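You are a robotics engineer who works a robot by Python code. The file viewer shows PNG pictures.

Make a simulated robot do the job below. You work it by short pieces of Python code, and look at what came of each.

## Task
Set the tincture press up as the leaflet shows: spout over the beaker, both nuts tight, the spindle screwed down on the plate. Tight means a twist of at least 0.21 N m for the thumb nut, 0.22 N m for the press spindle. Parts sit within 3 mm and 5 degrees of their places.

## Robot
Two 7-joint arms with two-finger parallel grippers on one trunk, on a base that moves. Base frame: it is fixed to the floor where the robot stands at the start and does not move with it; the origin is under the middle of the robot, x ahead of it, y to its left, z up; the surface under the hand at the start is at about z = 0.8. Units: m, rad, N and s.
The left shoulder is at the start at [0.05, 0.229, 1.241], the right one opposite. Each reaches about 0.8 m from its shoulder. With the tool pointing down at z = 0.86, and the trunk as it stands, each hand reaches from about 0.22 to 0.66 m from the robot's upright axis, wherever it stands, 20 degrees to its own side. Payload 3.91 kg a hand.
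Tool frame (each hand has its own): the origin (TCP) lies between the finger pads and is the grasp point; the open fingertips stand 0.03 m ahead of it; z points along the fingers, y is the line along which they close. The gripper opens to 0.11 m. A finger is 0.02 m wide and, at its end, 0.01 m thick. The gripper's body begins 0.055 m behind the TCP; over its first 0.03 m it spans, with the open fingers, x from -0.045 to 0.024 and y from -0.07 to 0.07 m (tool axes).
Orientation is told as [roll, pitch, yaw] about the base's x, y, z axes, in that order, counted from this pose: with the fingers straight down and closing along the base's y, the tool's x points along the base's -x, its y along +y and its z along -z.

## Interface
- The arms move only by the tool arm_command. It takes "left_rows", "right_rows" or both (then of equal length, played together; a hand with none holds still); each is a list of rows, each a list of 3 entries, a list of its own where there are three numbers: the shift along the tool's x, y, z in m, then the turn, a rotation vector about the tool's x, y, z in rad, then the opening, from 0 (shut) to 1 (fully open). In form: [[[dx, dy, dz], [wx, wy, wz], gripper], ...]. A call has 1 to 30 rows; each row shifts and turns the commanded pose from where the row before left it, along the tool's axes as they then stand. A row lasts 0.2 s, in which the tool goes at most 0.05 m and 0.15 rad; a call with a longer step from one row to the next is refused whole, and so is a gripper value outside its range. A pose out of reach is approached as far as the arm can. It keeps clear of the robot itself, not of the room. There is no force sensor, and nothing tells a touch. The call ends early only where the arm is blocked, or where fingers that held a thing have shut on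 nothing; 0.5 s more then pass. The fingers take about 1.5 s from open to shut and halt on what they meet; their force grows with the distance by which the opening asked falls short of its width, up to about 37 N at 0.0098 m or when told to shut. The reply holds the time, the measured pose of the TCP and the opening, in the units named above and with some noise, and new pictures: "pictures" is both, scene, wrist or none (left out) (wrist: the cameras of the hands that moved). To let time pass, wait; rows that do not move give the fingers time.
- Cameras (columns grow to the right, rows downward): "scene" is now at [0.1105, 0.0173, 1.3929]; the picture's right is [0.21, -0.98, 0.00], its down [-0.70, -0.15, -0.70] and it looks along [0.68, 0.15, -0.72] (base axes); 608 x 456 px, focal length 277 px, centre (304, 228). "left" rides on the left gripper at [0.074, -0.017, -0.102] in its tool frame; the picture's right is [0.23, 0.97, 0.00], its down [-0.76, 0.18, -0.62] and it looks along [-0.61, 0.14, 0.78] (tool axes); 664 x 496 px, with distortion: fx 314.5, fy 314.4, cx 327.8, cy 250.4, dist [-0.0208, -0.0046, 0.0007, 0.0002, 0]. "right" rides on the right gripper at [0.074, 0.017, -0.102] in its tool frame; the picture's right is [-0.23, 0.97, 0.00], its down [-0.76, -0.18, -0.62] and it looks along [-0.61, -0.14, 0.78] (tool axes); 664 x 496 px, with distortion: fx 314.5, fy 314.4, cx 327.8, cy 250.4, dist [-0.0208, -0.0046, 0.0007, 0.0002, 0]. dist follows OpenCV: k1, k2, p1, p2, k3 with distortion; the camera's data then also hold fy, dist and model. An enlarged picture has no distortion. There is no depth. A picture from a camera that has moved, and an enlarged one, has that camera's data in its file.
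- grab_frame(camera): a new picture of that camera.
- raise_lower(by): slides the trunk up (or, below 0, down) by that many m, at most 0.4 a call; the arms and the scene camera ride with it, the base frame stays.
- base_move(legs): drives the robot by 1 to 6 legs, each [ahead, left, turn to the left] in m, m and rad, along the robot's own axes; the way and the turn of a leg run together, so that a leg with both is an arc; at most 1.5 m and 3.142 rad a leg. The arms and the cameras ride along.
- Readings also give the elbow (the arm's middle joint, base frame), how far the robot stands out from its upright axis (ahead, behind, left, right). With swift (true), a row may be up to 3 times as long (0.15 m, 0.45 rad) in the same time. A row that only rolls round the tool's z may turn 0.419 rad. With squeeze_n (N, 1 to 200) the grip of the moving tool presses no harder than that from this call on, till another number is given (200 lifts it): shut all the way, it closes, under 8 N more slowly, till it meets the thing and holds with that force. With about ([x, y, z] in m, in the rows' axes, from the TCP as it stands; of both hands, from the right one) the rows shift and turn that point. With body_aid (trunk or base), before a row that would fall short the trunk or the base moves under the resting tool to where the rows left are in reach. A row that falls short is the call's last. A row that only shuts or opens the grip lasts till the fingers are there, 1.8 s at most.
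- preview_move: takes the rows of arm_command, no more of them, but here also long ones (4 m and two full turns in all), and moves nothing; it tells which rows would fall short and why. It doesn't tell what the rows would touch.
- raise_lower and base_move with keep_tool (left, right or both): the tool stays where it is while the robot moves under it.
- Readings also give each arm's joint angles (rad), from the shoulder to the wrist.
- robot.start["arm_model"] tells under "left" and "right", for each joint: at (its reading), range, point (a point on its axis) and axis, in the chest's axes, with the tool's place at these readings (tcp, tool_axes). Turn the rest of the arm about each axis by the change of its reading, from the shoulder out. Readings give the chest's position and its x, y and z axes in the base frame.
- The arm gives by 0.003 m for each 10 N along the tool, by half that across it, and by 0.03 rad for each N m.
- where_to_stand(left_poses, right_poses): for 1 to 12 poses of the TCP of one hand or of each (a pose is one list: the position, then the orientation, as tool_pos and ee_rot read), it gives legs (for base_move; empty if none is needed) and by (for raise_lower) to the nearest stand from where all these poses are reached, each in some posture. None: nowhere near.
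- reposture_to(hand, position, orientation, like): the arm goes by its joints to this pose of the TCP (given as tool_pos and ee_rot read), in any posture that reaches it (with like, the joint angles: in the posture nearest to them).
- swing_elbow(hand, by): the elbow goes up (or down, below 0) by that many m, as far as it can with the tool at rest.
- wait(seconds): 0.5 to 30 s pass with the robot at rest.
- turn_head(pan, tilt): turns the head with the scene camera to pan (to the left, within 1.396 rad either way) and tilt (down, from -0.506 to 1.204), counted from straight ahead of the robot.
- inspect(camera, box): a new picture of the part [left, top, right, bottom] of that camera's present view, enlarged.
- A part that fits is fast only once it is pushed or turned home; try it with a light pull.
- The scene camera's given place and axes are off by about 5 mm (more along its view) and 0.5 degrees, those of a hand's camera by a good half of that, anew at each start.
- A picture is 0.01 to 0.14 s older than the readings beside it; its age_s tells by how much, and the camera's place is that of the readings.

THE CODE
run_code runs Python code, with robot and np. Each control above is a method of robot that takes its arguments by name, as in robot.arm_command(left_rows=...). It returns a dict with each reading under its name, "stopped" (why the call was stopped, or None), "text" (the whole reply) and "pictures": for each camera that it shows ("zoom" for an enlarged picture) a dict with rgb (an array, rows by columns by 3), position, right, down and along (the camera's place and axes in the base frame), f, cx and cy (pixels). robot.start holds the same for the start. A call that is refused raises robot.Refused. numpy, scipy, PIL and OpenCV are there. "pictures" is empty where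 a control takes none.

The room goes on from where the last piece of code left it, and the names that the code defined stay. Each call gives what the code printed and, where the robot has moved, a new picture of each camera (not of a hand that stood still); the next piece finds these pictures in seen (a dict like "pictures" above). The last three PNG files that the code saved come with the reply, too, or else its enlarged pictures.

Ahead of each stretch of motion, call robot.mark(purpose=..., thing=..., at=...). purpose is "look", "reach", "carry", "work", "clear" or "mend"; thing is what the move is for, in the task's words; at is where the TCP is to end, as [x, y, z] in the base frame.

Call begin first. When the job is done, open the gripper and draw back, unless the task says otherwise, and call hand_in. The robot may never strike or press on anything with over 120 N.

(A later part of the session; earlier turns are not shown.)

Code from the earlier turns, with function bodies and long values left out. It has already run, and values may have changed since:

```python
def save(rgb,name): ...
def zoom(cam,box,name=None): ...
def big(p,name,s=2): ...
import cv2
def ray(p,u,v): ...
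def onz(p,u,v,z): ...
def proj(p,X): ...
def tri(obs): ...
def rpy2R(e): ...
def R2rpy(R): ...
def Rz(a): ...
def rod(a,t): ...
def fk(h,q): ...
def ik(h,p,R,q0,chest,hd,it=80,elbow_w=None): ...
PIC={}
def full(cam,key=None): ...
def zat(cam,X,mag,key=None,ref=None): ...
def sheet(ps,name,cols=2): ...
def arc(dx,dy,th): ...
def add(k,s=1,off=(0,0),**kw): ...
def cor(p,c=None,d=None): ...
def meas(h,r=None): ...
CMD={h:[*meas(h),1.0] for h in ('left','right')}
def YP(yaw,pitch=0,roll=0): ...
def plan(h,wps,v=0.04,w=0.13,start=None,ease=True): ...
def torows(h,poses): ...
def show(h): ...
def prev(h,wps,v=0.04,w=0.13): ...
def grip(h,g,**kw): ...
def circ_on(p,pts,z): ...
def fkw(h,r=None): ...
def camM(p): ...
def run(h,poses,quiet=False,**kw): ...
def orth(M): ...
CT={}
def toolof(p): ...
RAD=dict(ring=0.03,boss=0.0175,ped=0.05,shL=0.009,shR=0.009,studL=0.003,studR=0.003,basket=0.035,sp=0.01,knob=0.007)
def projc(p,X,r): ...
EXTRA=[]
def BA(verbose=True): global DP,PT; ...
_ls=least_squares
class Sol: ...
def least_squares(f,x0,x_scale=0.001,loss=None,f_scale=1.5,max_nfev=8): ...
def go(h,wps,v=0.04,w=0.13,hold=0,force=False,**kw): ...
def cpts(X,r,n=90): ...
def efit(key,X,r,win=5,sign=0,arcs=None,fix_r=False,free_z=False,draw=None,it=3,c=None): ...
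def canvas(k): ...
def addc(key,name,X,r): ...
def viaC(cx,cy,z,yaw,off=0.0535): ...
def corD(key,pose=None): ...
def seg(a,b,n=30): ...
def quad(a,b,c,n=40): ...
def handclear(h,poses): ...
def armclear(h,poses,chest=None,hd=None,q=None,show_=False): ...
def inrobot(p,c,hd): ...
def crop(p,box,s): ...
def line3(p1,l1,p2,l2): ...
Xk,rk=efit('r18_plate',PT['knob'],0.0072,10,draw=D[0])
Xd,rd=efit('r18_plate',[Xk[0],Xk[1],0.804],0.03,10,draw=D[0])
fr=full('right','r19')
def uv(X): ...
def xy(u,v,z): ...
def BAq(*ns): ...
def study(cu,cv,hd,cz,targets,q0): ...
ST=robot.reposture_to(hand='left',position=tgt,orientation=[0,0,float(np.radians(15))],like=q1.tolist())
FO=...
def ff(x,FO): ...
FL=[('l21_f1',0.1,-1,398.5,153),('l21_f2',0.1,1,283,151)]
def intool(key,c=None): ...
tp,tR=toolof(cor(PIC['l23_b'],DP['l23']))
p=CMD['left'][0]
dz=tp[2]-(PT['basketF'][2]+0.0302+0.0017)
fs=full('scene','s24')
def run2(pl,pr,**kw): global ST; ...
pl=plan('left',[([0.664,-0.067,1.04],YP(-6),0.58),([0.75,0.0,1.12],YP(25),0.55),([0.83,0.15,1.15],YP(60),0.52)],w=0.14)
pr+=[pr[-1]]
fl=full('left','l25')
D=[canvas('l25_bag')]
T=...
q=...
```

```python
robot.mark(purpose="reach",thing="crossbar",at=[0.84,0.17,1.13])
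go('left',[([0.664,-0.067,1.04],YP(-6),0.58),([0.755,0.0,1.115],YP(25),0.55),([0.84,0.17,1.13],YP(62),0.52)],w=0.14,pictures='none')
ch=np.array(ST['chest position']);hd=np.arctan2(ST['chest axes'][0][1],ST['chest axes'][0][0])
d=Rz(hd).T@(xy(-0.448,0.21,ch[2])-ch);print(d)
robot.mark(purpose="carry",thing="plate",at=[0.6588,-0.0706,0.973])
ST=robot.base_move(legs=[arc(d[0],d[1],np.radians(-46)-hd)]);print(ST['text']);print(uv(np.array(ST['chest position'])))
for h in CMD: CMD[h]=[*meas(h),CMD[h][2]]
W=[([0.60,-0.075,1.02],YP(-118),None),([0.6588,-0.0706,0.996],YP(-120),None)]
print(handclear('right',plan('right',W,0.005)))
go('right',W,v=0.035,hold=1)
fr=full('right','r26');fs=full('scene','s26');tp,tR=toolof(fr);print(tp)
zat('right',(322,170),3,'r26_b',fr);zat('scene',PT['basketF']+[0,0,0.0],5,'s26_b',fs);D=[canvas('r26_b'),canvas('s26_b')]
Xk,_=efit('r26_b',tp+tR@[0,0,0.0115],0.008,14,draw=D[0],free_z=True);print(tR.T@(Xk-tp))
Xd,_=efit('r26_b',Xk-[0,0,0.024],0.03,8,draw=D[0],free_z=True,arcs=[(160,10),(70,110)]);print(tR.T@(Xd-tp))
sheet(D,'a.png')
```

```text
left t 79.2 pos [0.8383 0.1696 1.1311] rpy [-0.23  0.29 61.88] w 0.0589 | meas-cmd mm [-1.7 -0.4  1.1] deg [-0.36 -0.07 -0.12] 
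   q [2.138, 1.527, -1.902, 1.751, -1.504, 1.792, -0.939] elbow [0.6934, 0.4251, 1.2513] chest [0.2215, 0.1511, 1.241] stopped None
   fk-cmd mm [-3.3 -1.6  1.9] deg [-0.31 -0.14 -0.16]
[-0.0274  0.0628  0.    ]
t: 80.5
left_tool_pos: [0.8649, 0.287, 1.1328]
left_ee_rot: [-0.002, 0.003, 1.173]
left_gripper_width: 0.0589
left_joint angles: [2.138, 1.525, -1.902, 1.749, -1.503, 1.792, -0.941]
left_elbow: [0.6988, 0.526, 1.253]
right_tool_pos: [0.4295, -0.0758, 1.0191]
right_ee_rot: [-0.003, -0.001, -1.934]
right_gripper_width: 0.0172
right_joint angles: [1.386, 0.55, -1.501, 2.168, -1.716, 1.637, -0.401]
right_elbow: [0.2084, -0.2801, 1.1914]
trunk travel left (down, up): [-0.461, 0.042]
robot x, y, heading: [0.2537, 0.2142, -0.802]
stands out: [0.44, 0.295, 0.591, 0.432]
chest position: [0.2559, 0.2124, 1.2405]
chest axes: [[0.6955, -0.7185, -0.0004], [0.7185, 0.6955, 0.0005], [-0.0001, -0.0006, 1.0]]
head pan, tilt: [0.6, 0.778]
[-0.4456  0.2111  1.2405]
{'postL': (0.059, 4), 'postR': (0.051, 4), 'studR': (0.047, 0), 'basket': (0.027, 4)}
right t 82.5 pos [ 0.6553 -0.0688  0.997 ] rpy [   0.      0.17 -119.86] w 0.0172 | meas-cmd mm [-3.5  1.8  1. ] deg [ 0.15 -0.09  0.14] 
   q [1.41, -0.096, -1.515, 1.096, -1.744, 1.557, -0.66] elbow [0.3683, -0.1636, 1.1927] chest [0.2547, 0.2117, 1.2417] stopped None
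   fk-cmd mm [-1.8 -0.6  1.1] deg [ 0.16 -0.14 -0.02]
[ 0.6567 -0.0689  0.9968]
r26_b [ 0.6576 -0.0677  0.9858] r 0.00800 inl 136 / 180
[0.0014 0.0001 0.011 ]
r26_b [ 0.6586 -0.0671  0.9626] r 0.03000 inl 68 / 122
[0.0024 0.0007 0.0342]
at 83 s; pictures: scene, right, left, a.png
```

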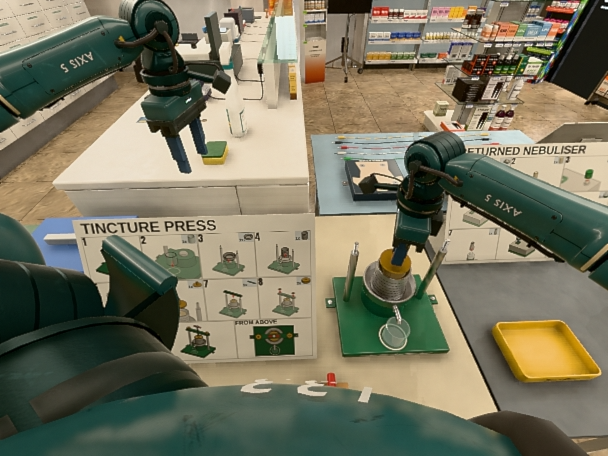

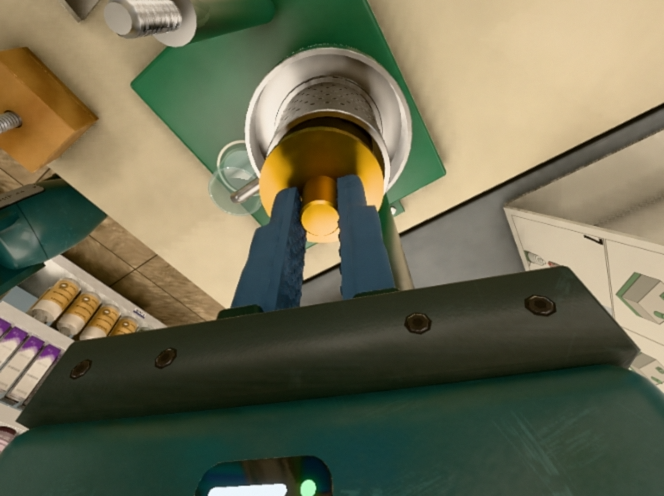

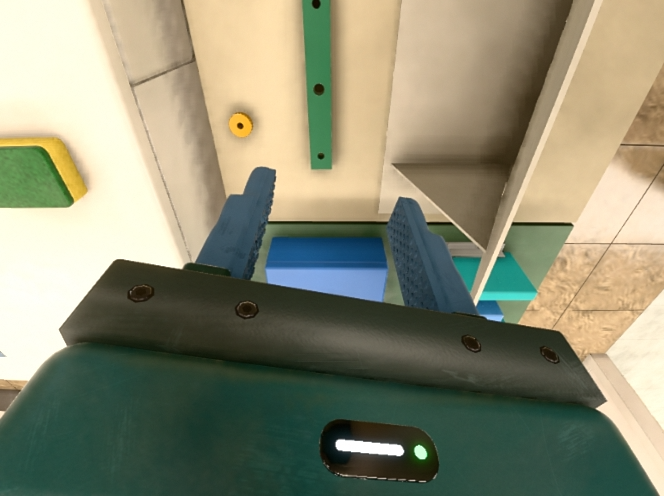

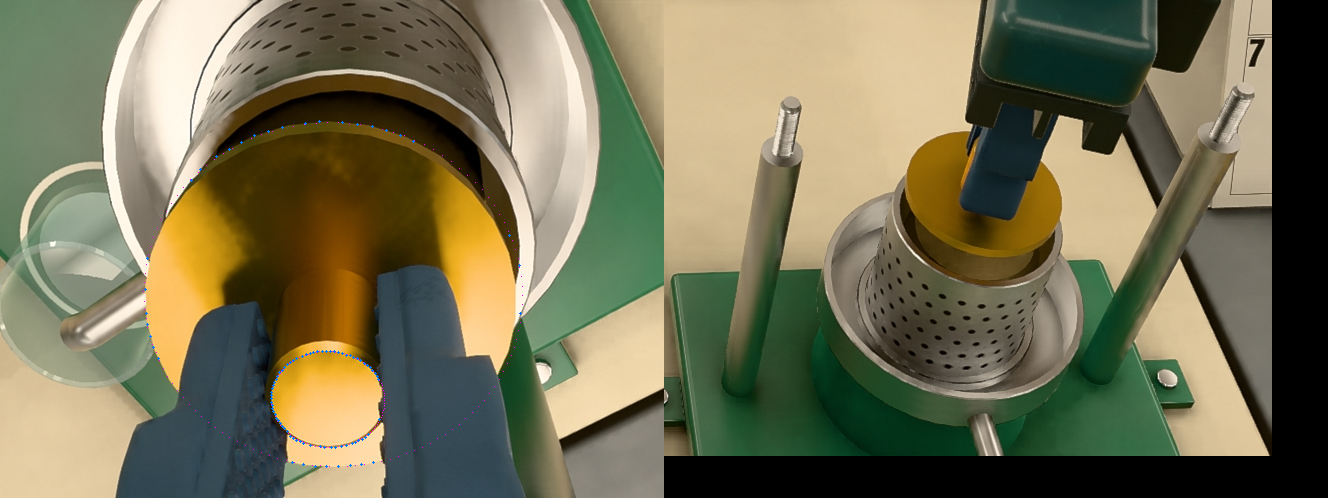

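```python
def reg(obs,sp=0.002,sr=0.0015):
    """obs: (key,name,u,v) of one pose -> pose correction"""
    def f(d): return np.r_[np.ravel([projc(cor(PIC[k],d=d),PT[n],RAD.get(n,0))-[u,v] for k,n,u,v in obs]),d[:3]/sp,d[3:]/sr]
    so=_ls(f,np.zeros(6),x_scale=1e-3);DP[obs[0][0].split('_')[0]]=so.x;print('reg',so.x,so.fun[:-6].round(1));return so.x
D=[canvas('r26_b'),canvas('s26_b')];c=cor(PIC['r26_b'])
Xd,rd=efit('r26_b',Xk-[0,0,0.025],0.03,3,draw=D[0],arcs=[(160,10),(75,100)]);print(tR.T@(Xd-tp))
g=circ_on(c,[(168,212),(345,69),(529,262),(250,97)],0.9402);print(g)
Xb,_=efit('r26_b',g[0],0.0336,3,draw=D[0],free_z=True,sign=-1,arcs=[(195,15)])
Xb2,_=efit('r26_b',g[0],0.0336,3,draw=D[0],fix_r=True,sign=-1,arcs=[(195,15)])
Xi,ri=efit('r26_b',Xb2,0.031,3,draw=D[0],sign=1,arcs=[(225,5)])
reg([('s26_b','studL',792-664,102),('s26_b','studR',1245.5-664,88.5),('s26_b','lugR',1167.5-664,377.5),('s26_b','shL',782.5-664,151),('s26_b','shR',1220-664,136.5)])
cs=corD('s26_b');efit('s26_b',Xd,0.03,4,draw=D[1],c=cs,fix_r=True,arcs=[(170,250),(320,20)]);efit('s26_b',PT['basketF'],0.0336,3,draw=D[1],c=cs,fix_r=True,arcs=[(0,200)],sign=-1)
print(Xb2-Xd,Xi-Xd);sheet(D,'a.png')
```

```text
r26_b [ 0.6572 -0.068   0.9608] r 0.02983 inl 105 / 115
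[ 0.0009 -0.0001  0.036 ]
(array([ 0.6595, -0.0694,  0.9402]), np.float64(0.0324631226350862), np.float64(6.694960376443248e-05))
r26_b [ 0.6596 -0.0696  0.9389] r 0.03360 inl 56 / 86
r26_b [ 0.6597 -0.0694  0.9402] r 0.03360 inl 49 / 86
r26_b [ 0.6606 -0.0689  0.9402] r 0.03008 inl 18 / 67
reg [-0.0002  0.0003  0.0005  0.0002 -0.     -0.0005] [-0.1  0.   0.2 -0.6  0.2 -0.5  0.1  0.3 -0.4  0.8]
s26_b [ 0.6579 -0.0682  0.9608] r 0.03000 inl 79 / 84
s26_b [ 0.658  -0.0698  0.9402] r 0.03360 inl 92 / 102
[ 0.0025 -0.0013 -0.0206] [ 0.0034 -0.0009 -0.0206]
at 83 s; pictures: a.png
```

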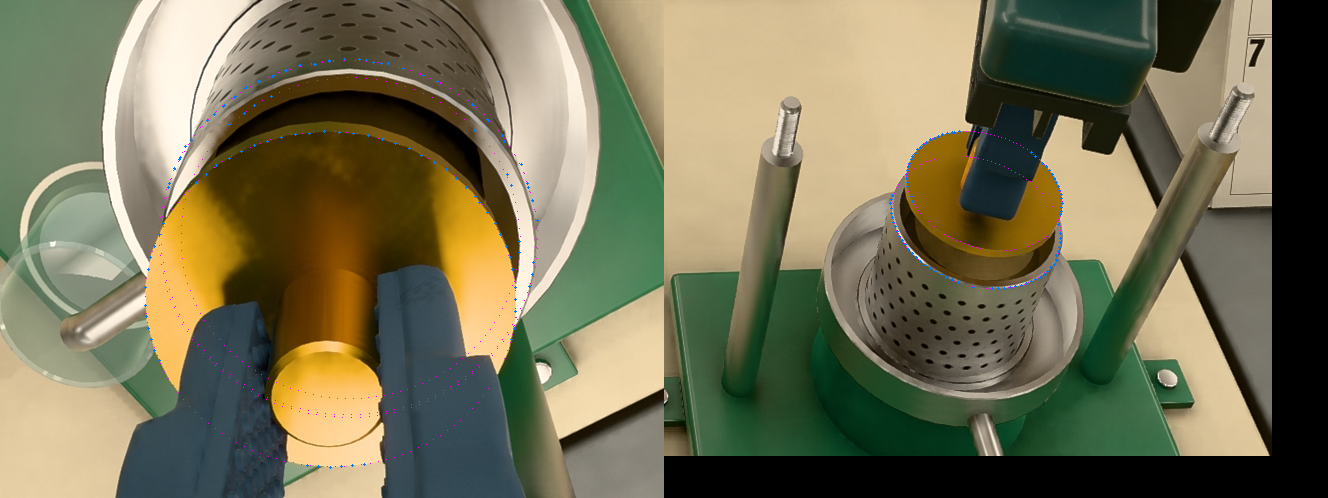

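```python
def overlay(key,circs,s=2,c=None,pts=()):
    c=c or cor(PIC[key]);im=cv2.resize(canvas(key),None,fx=s,fy=s,interpolation=cv2.INTER_CUBIC)
    for (X,r),col in zip(circs,[(255,0,255),(0,120,255),(0,255,0),(255,0,0)]*4):
        for q in proj(c,cpts(X,r,72)): cv2.circle(im,(int(q[0]*s),int(q[1]*s)),1,col,-1)
    for X in pts: q=proj(c,X)[0];cv2.drawMarker(im,(int(q[0]*s),int(q[1]*s)),(255,0,0),cv2.MARKER_CROSS,10)
    return im
g=circ_on(c,[(165,216),(345,69),(536,255),(250,94)],0.9402);print(g)
Xb2,rb=efit('r26_b',g[0],g[1],2.5,sign=-1,arcs=[(197,15)])
save(overlay('r26_b',[(Xb2,rb),(Xb2,0.0307)]),'a.png');print(Xb2-Xd)
```

```text
(array([ 0.6592, -0.0701,  0.9402]), np.float64(0.03335031371140973), np.float64(8.615073054116542e-05))
r26_b [ 0.6594 -0.0699  0.9402] r 0.03297 inl 72 / 85
[ 0.0022 -0.0019 -0.0206]
at 83 s; pictures: a.png
```

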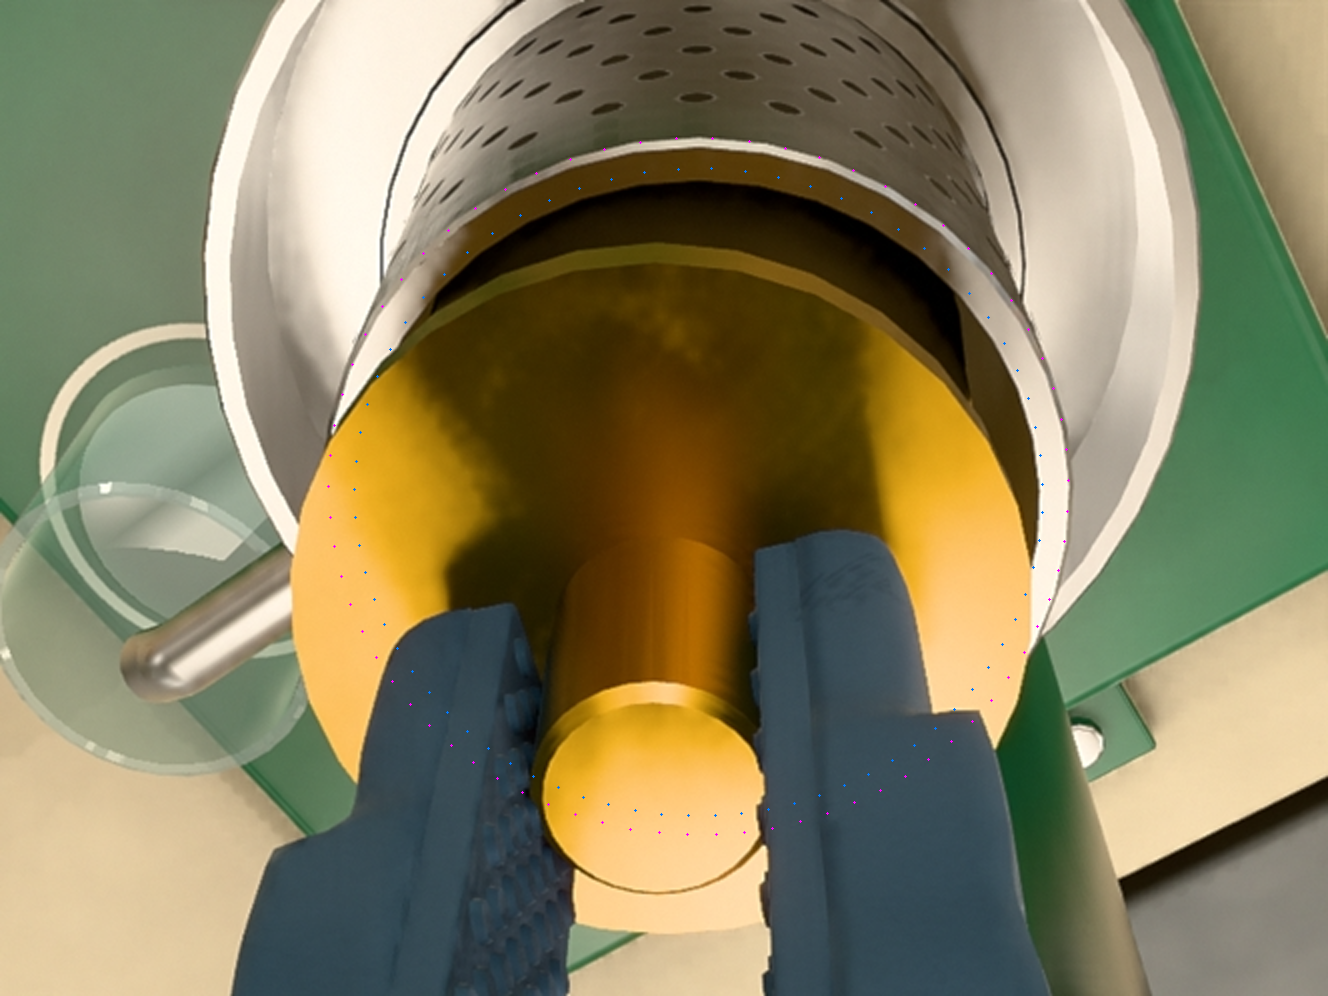

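```python
g=circ_on(c,np.array([(700,181),(560,212),(445,292),(860,222),(960,293),(1020,395),(1038,500)])/2,0.9402);print(g)
Xi,ri=efit('r26_b',g[0],g[1],2.5,sign=1,arcs=[(225,5)]);Xi,_=efit('r26_b',Xi,0.0306,2.5,sign=1,arcs=[(225,5)],fix_r=True)
d=Xi-Xd;print(d)
p=CMD['right'][0];q=p+[d[0]*0.85,d[1]*0.9,0];assert np.abs(d[:2]).max()<0.004
go('right',[(q-[0,0,0.0135],None,None)],v=0.007,hold=1,pictures='none')
fr=full('right','r27');fs=full('scene','s27');tp,tR=toolof(fr);print(tp)
zat('right',(322,180),3.5,'r27_b',fr);zat('scene',PT['basketF'],6,'s27_b',fs)
Xd=tp+tR@[0.0009,-0.0001,0.036]
sheet([overlay('r27_b',[(Xd,0.0298),([Xd[0],Xd[1],0.9402],0.0306),([Xd[0],Xd[1],0.9397],0.0336)]),overlay('s27_b',[])],'a.png',1)
```

```text
(array([ 0.6592, -0.0704,  0.9402]), np.float64(0.03015431164302113), np.float64(9.755886130911653e-05))
r26_b [ 0.6587 -0.0705  0.9402] r 0.03059 inl 66 / 66
r26_b [ 0.6587 -0.0705  0.9402] r 0.03060 inl 66 / 66
[ 0.0015 -0.0025 -0.0206]
right t 83.9 pos [ 0.6592 -0.0716  0.9829] rpy [   0.      0.17 -119.86] w 0.0172 | meas-cmd mm [-0.9  1.2  0.4] deg [ 0.15 -0.09  0.14] 
   q [1.389, -0.108, -1.529, 1.061, -1.756, 1.531, -0.681] elbow [0.3713, -0.1585, 1.187] chest [0.2547, 0.2116, 1.2417] stopped None
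   fk-cmd mm [ 0.2 -0.2  0.4] deg [ 0.23 -0.21  0.04]
[ 0.6592 -0.0707  0.9831]
at 84 s; pictures: scene, right, a.png
```

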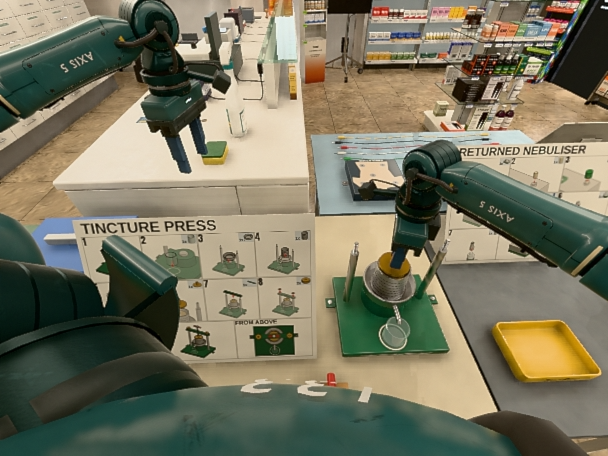

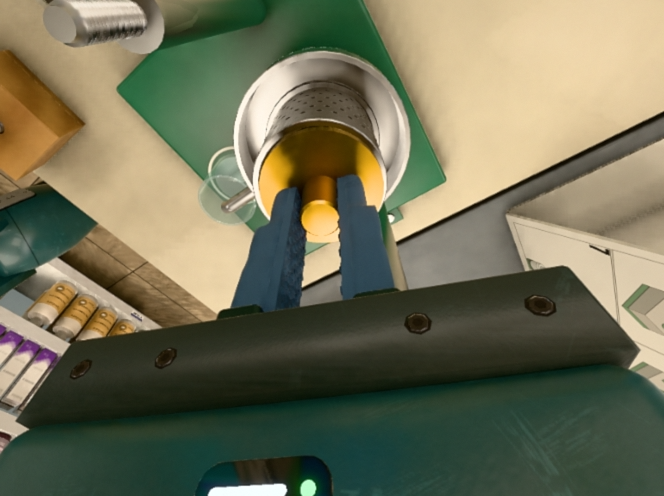

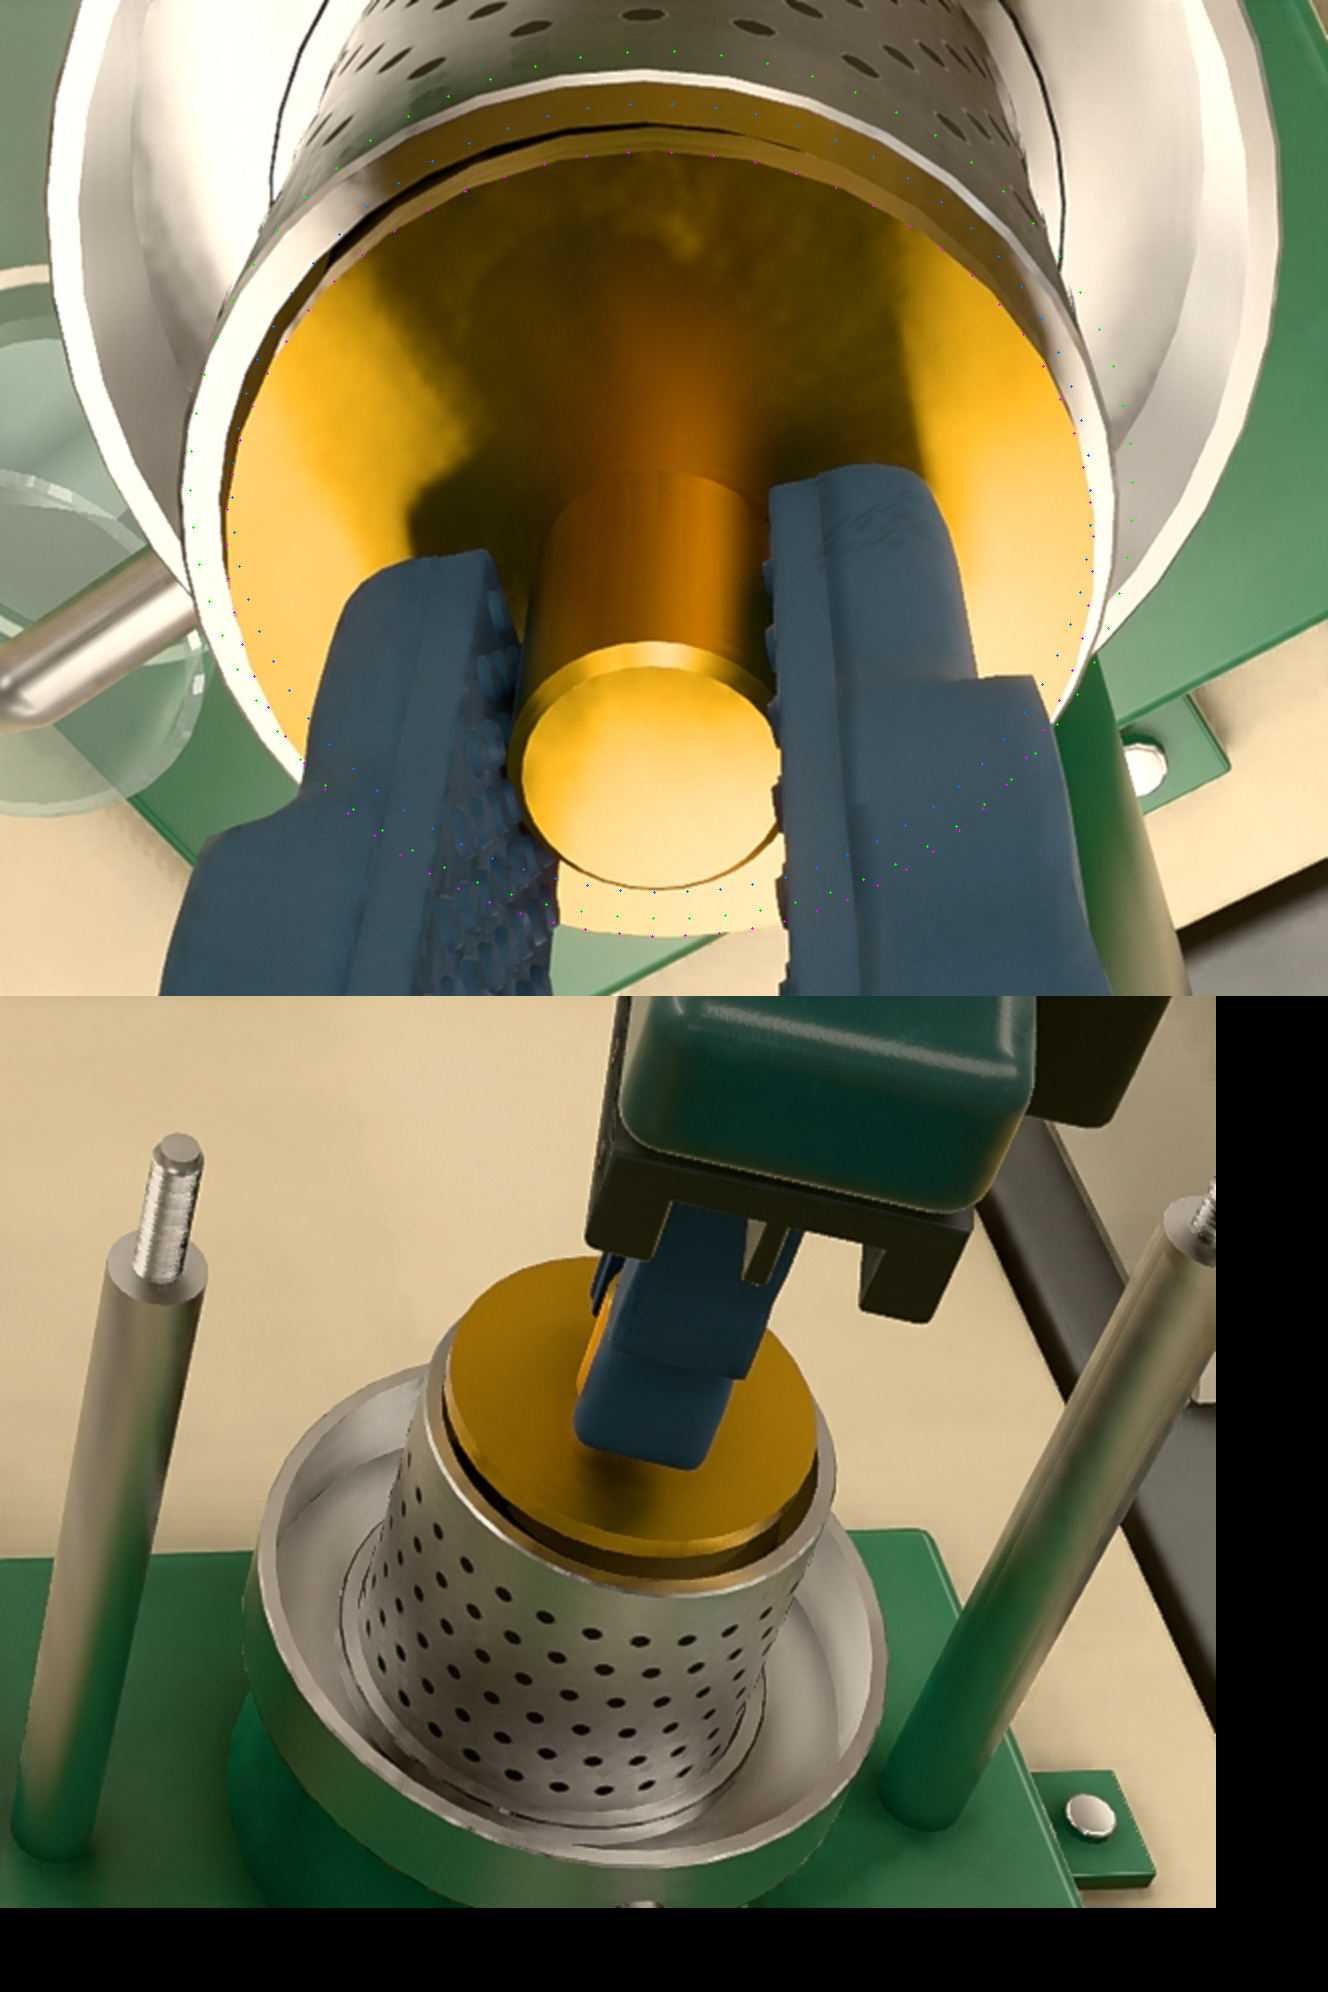

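```python
c=cor(PIC['r27_b'])
g=circ_on(c,np.array([(650,123),(545,135),(440,178),(335,248),(260,345),(221,480),(790,146)])/2,0.9402);print(g)
Xi,_=efit('r27_b',g[0],0.0306,2.5,sign=1,arcs=[(182,275)],fix_r=True)
g2=circ_on(c,np.array([(180,500),(1117,505),(650,69),(215,330),(1080,345),(215,665)])/2,0.9397);print(g2)
d=Xi-Xd;print(d,g2[0]-Xd)
reg([('s27_b','studL',180/2,(1149-996)/2),('s27_b','lugR',1091/2,(1814-996)/2),('s27_b','shL',157/2,(1266-996)/2)])
cs=corD('s27_b');a_,_=efit('s27_b',Xd,0.0298,4,c=cs,fix_r=True,arcs=[(170,250),(320,20)]);b_,_=efit('s27_b',PT['basketF'],0.0336,3,c=cs,fix_r=True,arcs=[(0,200)],sign=-1);print(b_-a_)
```

```text
(array([ 0.658 , -0.071 ,  0.9402]), np.float64(0.03147972656423364), np.float64(0.00010821226498595462))
r27_b [ 0.6579 -0.0714  0.9402] r 0.03060 inl 27 / 45
(array([ 0.6581, -0.0699,  0.9397]), np.float64(0.033625436930145636), np.float64(0.00010470294775685345))
[-0.0018 -0.0016 -0.0069] [-0.0016 -0.0002 -0.0074]
reg [ 0.0002  0.0002  0.0006  0.0002 -0.0002 -0.0003] [-0.1 -0.4 -0.1 -0.3  0.2  0.7]
s27_b [ 0.661  -0.0706  0.9471] r 0.02980 inl 74 / 84
s27_b [ 0.6582 -0.0701  0.9402] r 0.03360 inl 89 / 102
[-0.0028  0.0006 -0.0069]
at 84 s; pictures: none, as the robot has not moved
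```

```python
p,R,g_=CMD['right']
run('right',[(p+[-0.0018,-0.0005,-0.001],R,0)],pictures='none')
fr=full('right','r28');tp,tR=toolof(fr);print(tp)
zat('right',(322,180),3.5,'r28_b',fr);zat('scene',PT['basketF'],6,'s28_b')
Xd=tp+tR@[0.0009,-0.0001,0.036];z=Xd[2]-0.0062
sheet([overlay('r28_b',[(Xd,0.0298),([Xd[0],Xd[1],z],0.0306),([Xd[0],Xd[1],z-0.0005],0.0336)])],'a.png',1)
```

```text
right t 84.5 pos [ 0.6578 -0.0726  0.9828] rpy [   0.11    0.17 -119.98] w 0.0172 | meas-cmd mm [-0.5  0.7  1.3] deg [ 0.09 -0.19  0.02] 
   q [1.389, -0.098, -1.531, 1.075, -1.758, 1.531, -0.675] elbow [0.3665, -0.1658, 1.184] chest [0.2546, 0.2115, 1.2417] stopped None
   fk-cmd mm [-0.2 -1.6  1.1] deg [ 0.05 -0.24 -0.05]
[ 0.6577 -0.0705  0.9828]
at 84 s; pictures: scene, a.png
```

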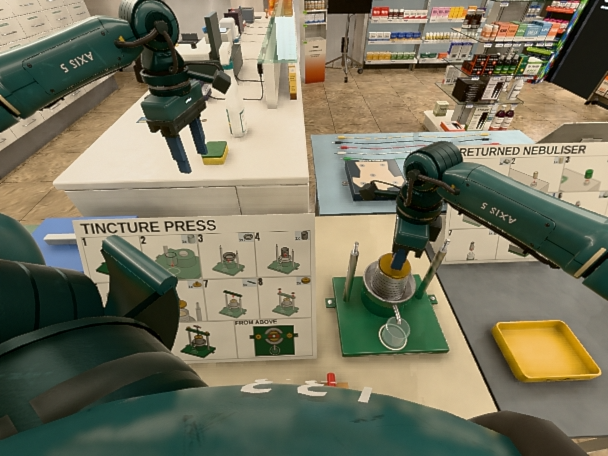

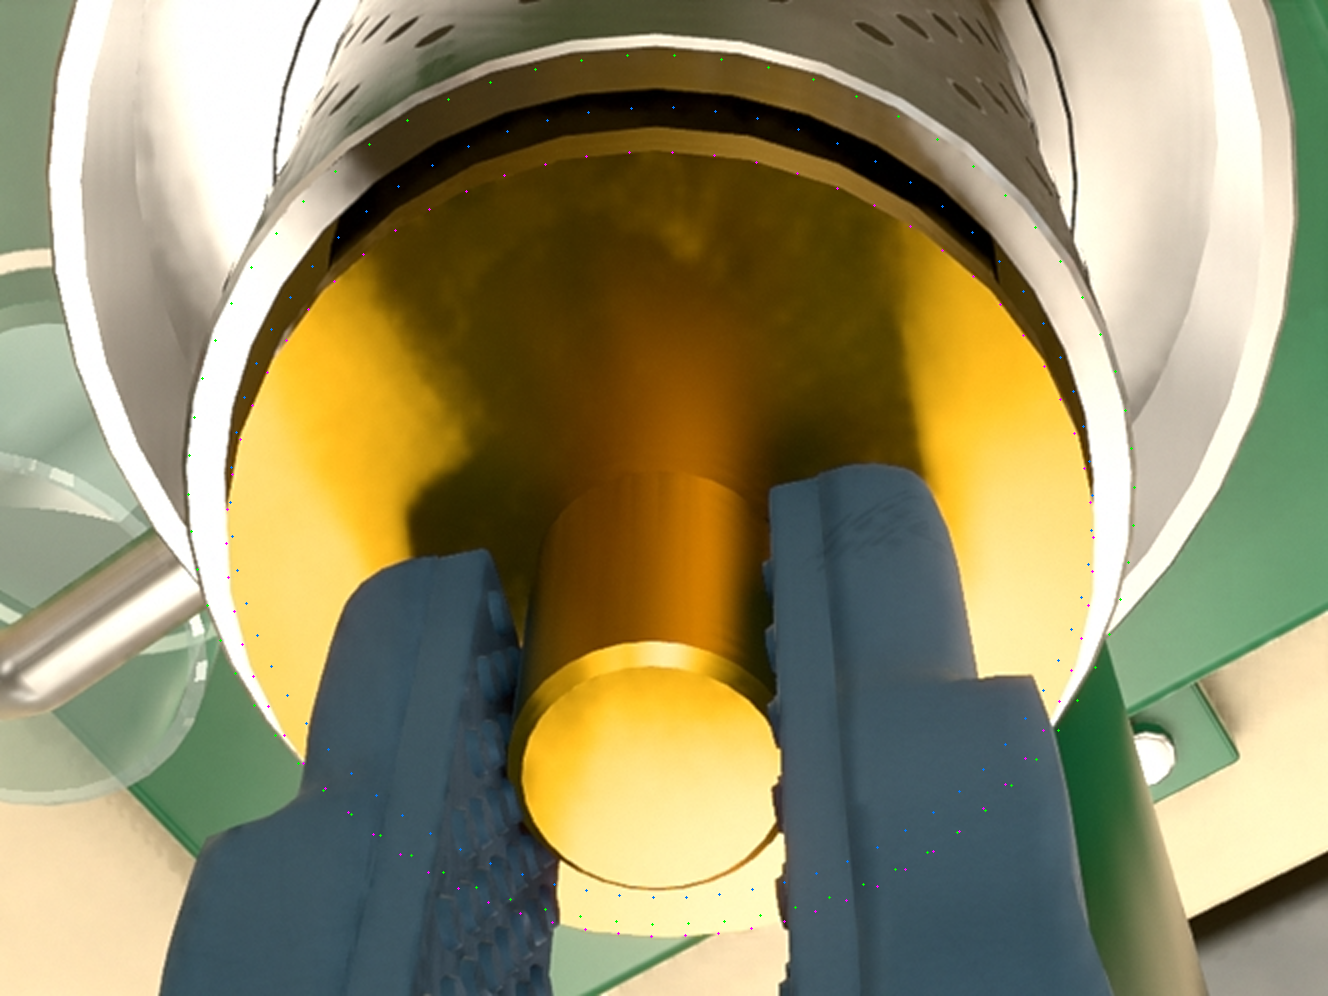

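```python
def platecheck(n):
    fr=full('right','r%d'%n);tp,tR=toolof(fr);print('tool',tp)
    zat('right',(322,180),3.5,'r%d_b'%n,fr);zat('right',(100,25),4,'r%d_st'%n,fr);zat('scene',(394,283),6,'s%d_b'%n)
    Xd=tp+tR@[0.0009,-0.0001,0.036]
    Xo,ro=efit('r%d_b'%n,[Xd[0]+0.0005,Xd[1]+0.0005,Xd[2]-0.0072],0.0336,9,sign=-1,arcs=[(155,25)],free_z=True,it=4)
    cs=cor(PIC['s%d_b'%n]);a_,_=efit('s%d_b'%n,Xd,0.0298,5,c=cs,fix_r=True,arcs=[(170,250),(320,20)]);b_,_=efit('s%d_b'%n,PT['basketF'],0.0336,4,c=cs,fix_r=True,arcs=[(0,200)],sign=-1)
    print('wrist',Xo-Xd,'scene',b_-a_);return overlay('r%d_b'%n,[(Xd,0.0298),(Xo,0.0336)],1)
i1=platecheck(29)
ST=robot.wait(seconds=0.5);show('right')
i2=platecheck(30)
sheet([i1,i2,PIC['r29_st'],PIC['r30_st']],'a.png')
```

```text
tool [ 0.6577 -0.0705  0.9828]
r29_b [ 0.6589 -0.0687  0.9397] r 0.03360 inl 88 / 114
s29_b [ 0.6584 -0.0701  0.9468] r 0.02980 inl 30 / 84
s29_b [ 0.6581 -0.0702  0.9402] r 0.03360 inl 84 / 102
wrist [ 0.0006  0.0009 -0.0072] scene [-0.0003 -0.0001 -0.0066]
right t 85.0 pos [ 0.6579 -0.0722  0.9828] rpy [   0.      0.17 -119.98] w 0.0172 | meas-cmd mm [-0.4  1.1  1.3] deg [ 0.15 -0.09  0.02] 
   q [1.388, -0.099, -1.531, 1.075, -1.758, 1.531, -0.675] elbow [0.3665, -0.1658, 1.184] chest [0.2547, 0.2116, 1.2417] stopped None
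tool [ 0.6578 -0.0701  0.9829]
r30_b [ 0.6589 -0.0686  0.9397] r 0.03360 inl 87 / 114
s30_b [ 0.6584 -0.0701  0.9469] r 0.02980 inl 34 / 84
s30_b [ 0.6581 -0.0701  0.9402] r 0.03360 inl 85 / 102
wrist [ 0.0006  0.0005 -0.0071] scene [-0.0003 -0.     -0.0066]
at 85 s; pictures: scene, a.png
```

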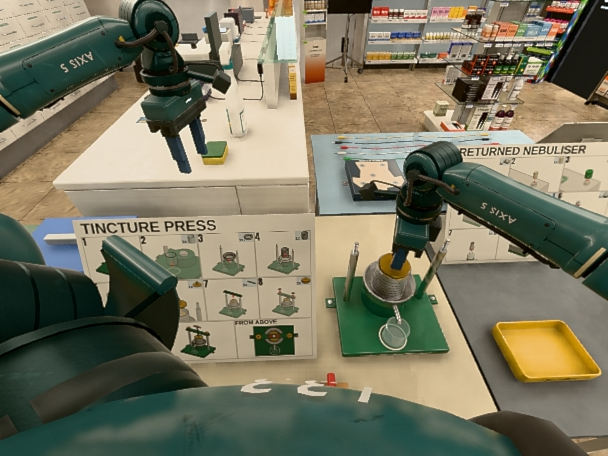

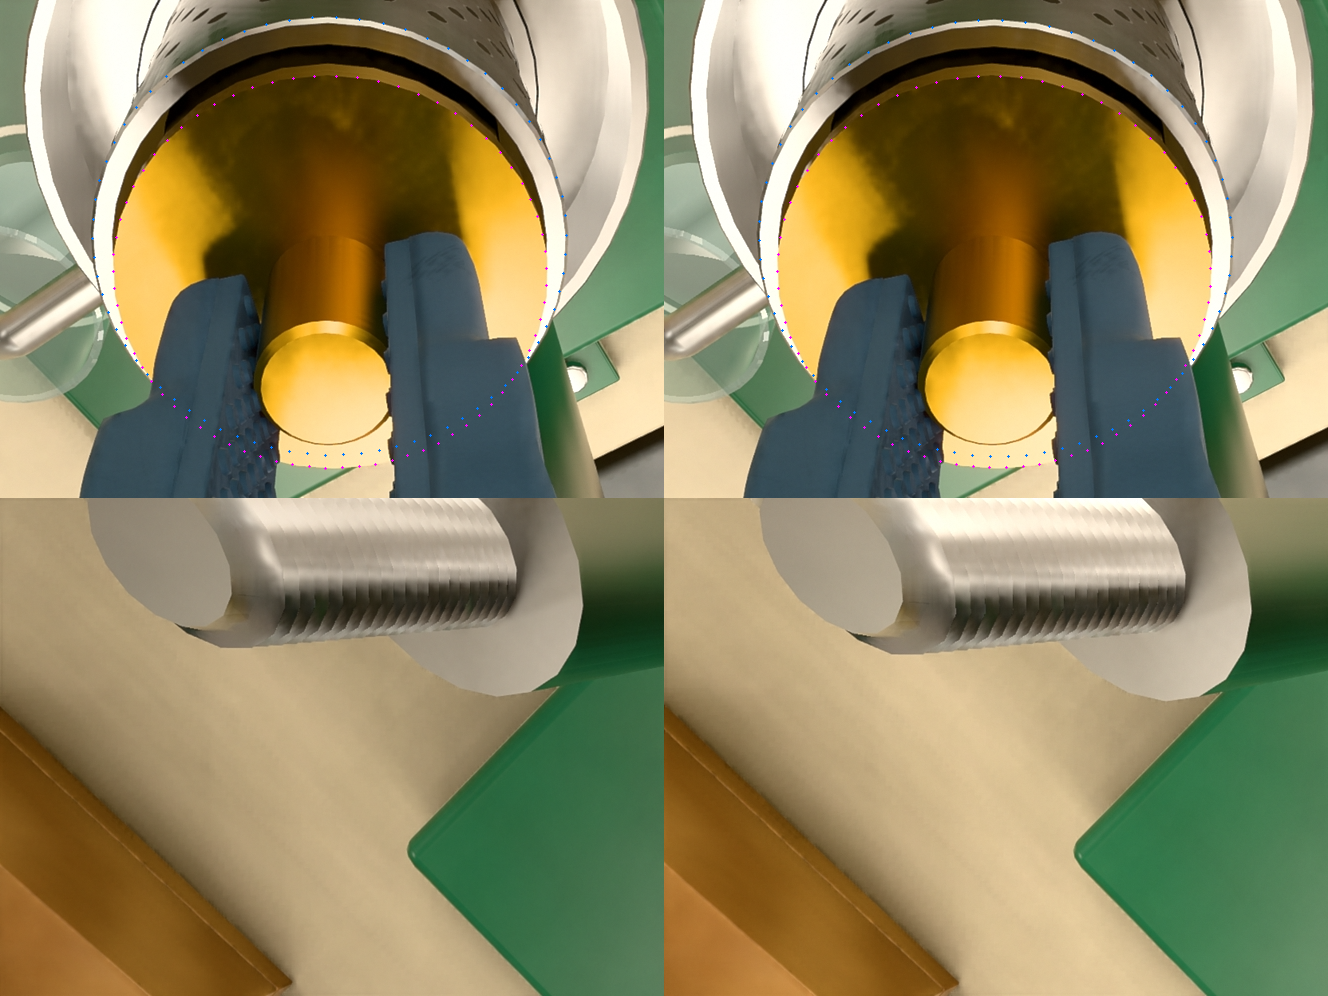

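```python
p,R,g_=CMD['right'];q=p+[0.0003,0.0003,0]
run('right',[(q-[0,0,dz],R,0) for dz in (0.001,0.003,0.006,0.009,0.0118,0.0118)],pictures='none')
fr=full('right','r31');tp,tR=toolof(fr);print(tp)
sheet([zat('right',(322,190),3,'r31_b',fr),zat('scene',(394,283),6,'s31_b')],'a.png')
```

```text
right t 86.2 pos [ 0.6579 -0.0719  0.9731] rpy [   0.      0.17 -119.86] w 0.0172 | meas-cmd mm [-0.7  1.1  3.4] deg [ 0.15 -0.09  0.14] 
   q [1.374, -0.106, -1.541, 1.061, -1.765, 1.517, -0.681] elbow [0.3718, -0.1608, 1.1812] chest [0.2537, 0.214, 1.2419] stopped None
   fk-cmd mm [-0.8  2.2  3.9] deg [ 0.09 -0.13  0.08]
[ 0.6576 -0.0703  0.9749]
at 86 s; pictures: scene, right, a.png
```

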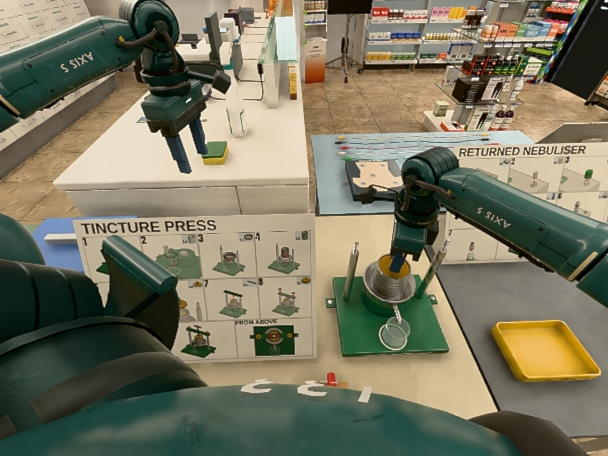

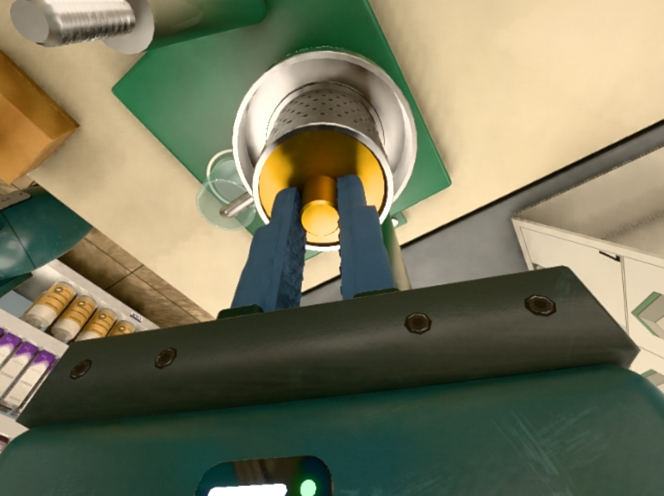

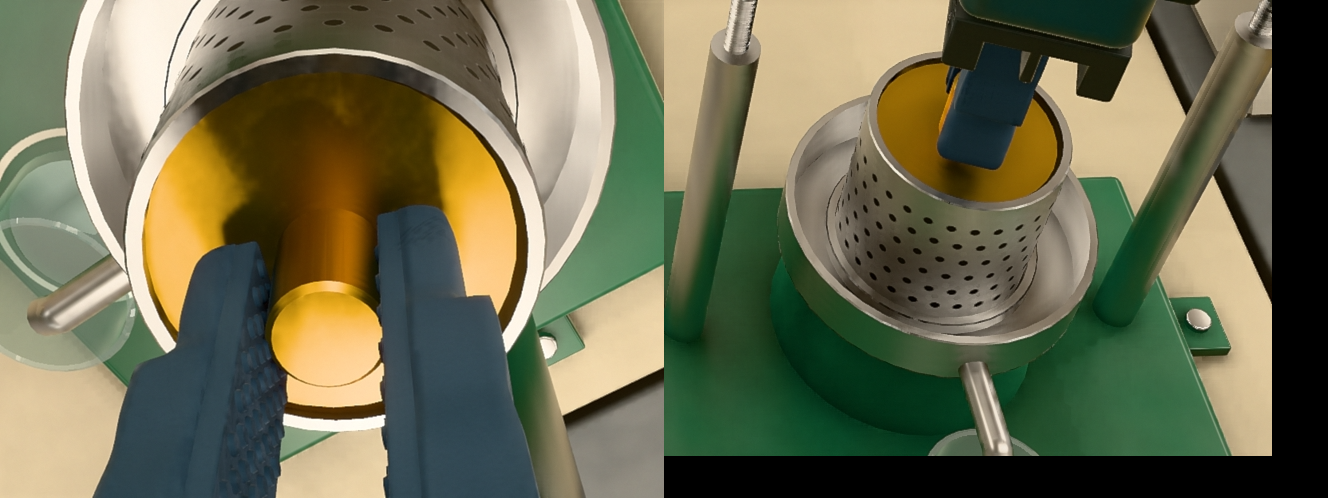

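```python
robot.mark(purpose="clear",thing="plate",at=[0.45,-0.12,1.05])
grip('right',0.27,pictures='none',quiet=True)
p=CMD['right'][0]
pr=plan('right',[(p+[-0.003,0,0.04],None,0.3),([0.58,-0.088,1.05],YP(-117),0.35),([0.45,-0.12,1.06],YP(-112),0.4)])
bd=PT['barL']-PT['barC'];bd[2]=0;bd/=np.linalg.norm(bd);byaw=np.degrees(np.arctan2(bd[1],bd[0]));GP=PT['barC']-0.015*bd;print(byaw,GP)
pl=plan('left',[([GP[0]+0.003,GP[1],1.0],YP(77),0.52),([GP[0],GP[1],0.895],YP(byaw),0.5)],v=0.035);pl+=[pl[-1]]*2
robot.mark(purpose="reach",thing="crossbar",at=[float(GP[0]),float(GP[1]),0.832])
run2(pl,pr)
print(armclear('left',plan('left',[([GP[0],GP[1],0.832],None,None)]),show_=True))
fl=full('left','l32');fs=full('scene','s32');tp,tR=toolof(fl);print(tp)
sheet([zat('left',(320,110),2.2,'l32_bar',fl),zat('scene',(394,283),6,'s32_b'),zat('scene',(170,190),3,'s32_arm')],'a.png')
```

```text
81.25009271137084 [0.8813 0.2771 0.8153]
left t 89.3 pos [0.8808 0.2777 0.8961] rpy [-0.11  0.06 81.19] w 0.056 | meas-cmd mm [-0.5  0.6  1.1] deg [-0.07 -0.1  -0.06] 
   q [1.597, 1.367, -2.112, 1.571, -1.564, 1.052, -0.723] elbow [0.7243, 0.4889, 1.2336] chest [0.2542, 0.2136, 1.2417] stopped None
right t 89.3 pos [ 0.4523 -0.1191  1.0608] rpy [   0.06   -0.06 -111.9 ] w 0.0436 | meas-cmd mm [2.3 0.9 0.8] deg [-0.07 -0.03  0.1 ] 
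   q [1.463, 0.581, -1.419, 2.035, -1.613, 1.696, -0.545] elbow [0.2006, -0.2849, 1.2141] chest [0.2542, 0.2136, 1.2417] stopped None
[0.8813 0.2771 0.878 ] [ 1.56  1.33 -2.13  1.54 -1.56  1.   -0.72] [0.7292 0.4797 1.2298] 0.0
[0.8813 0.2771 0.8439] [ 1.48  1.27 -2.16  1.47 -1.53  0.9  -0.73] [0.7366 0.4632 1.2204] 0.0
[0.8813 0.2771 0.832 ] [ 1.45  1.25 -2.16  1.44 -1.51  0.86 -0.74] [0.7389 0.457  1.2162] 0.0
({'leaf': 0.015}, array([ 1.4453,  1.246 , -2.161 ,  1.4416, -1.5127,  0.8627, -0.7355]))
[0.8823 0.2777 0.8949]
at 89 s; pictures: scene, right, left, a.png
```

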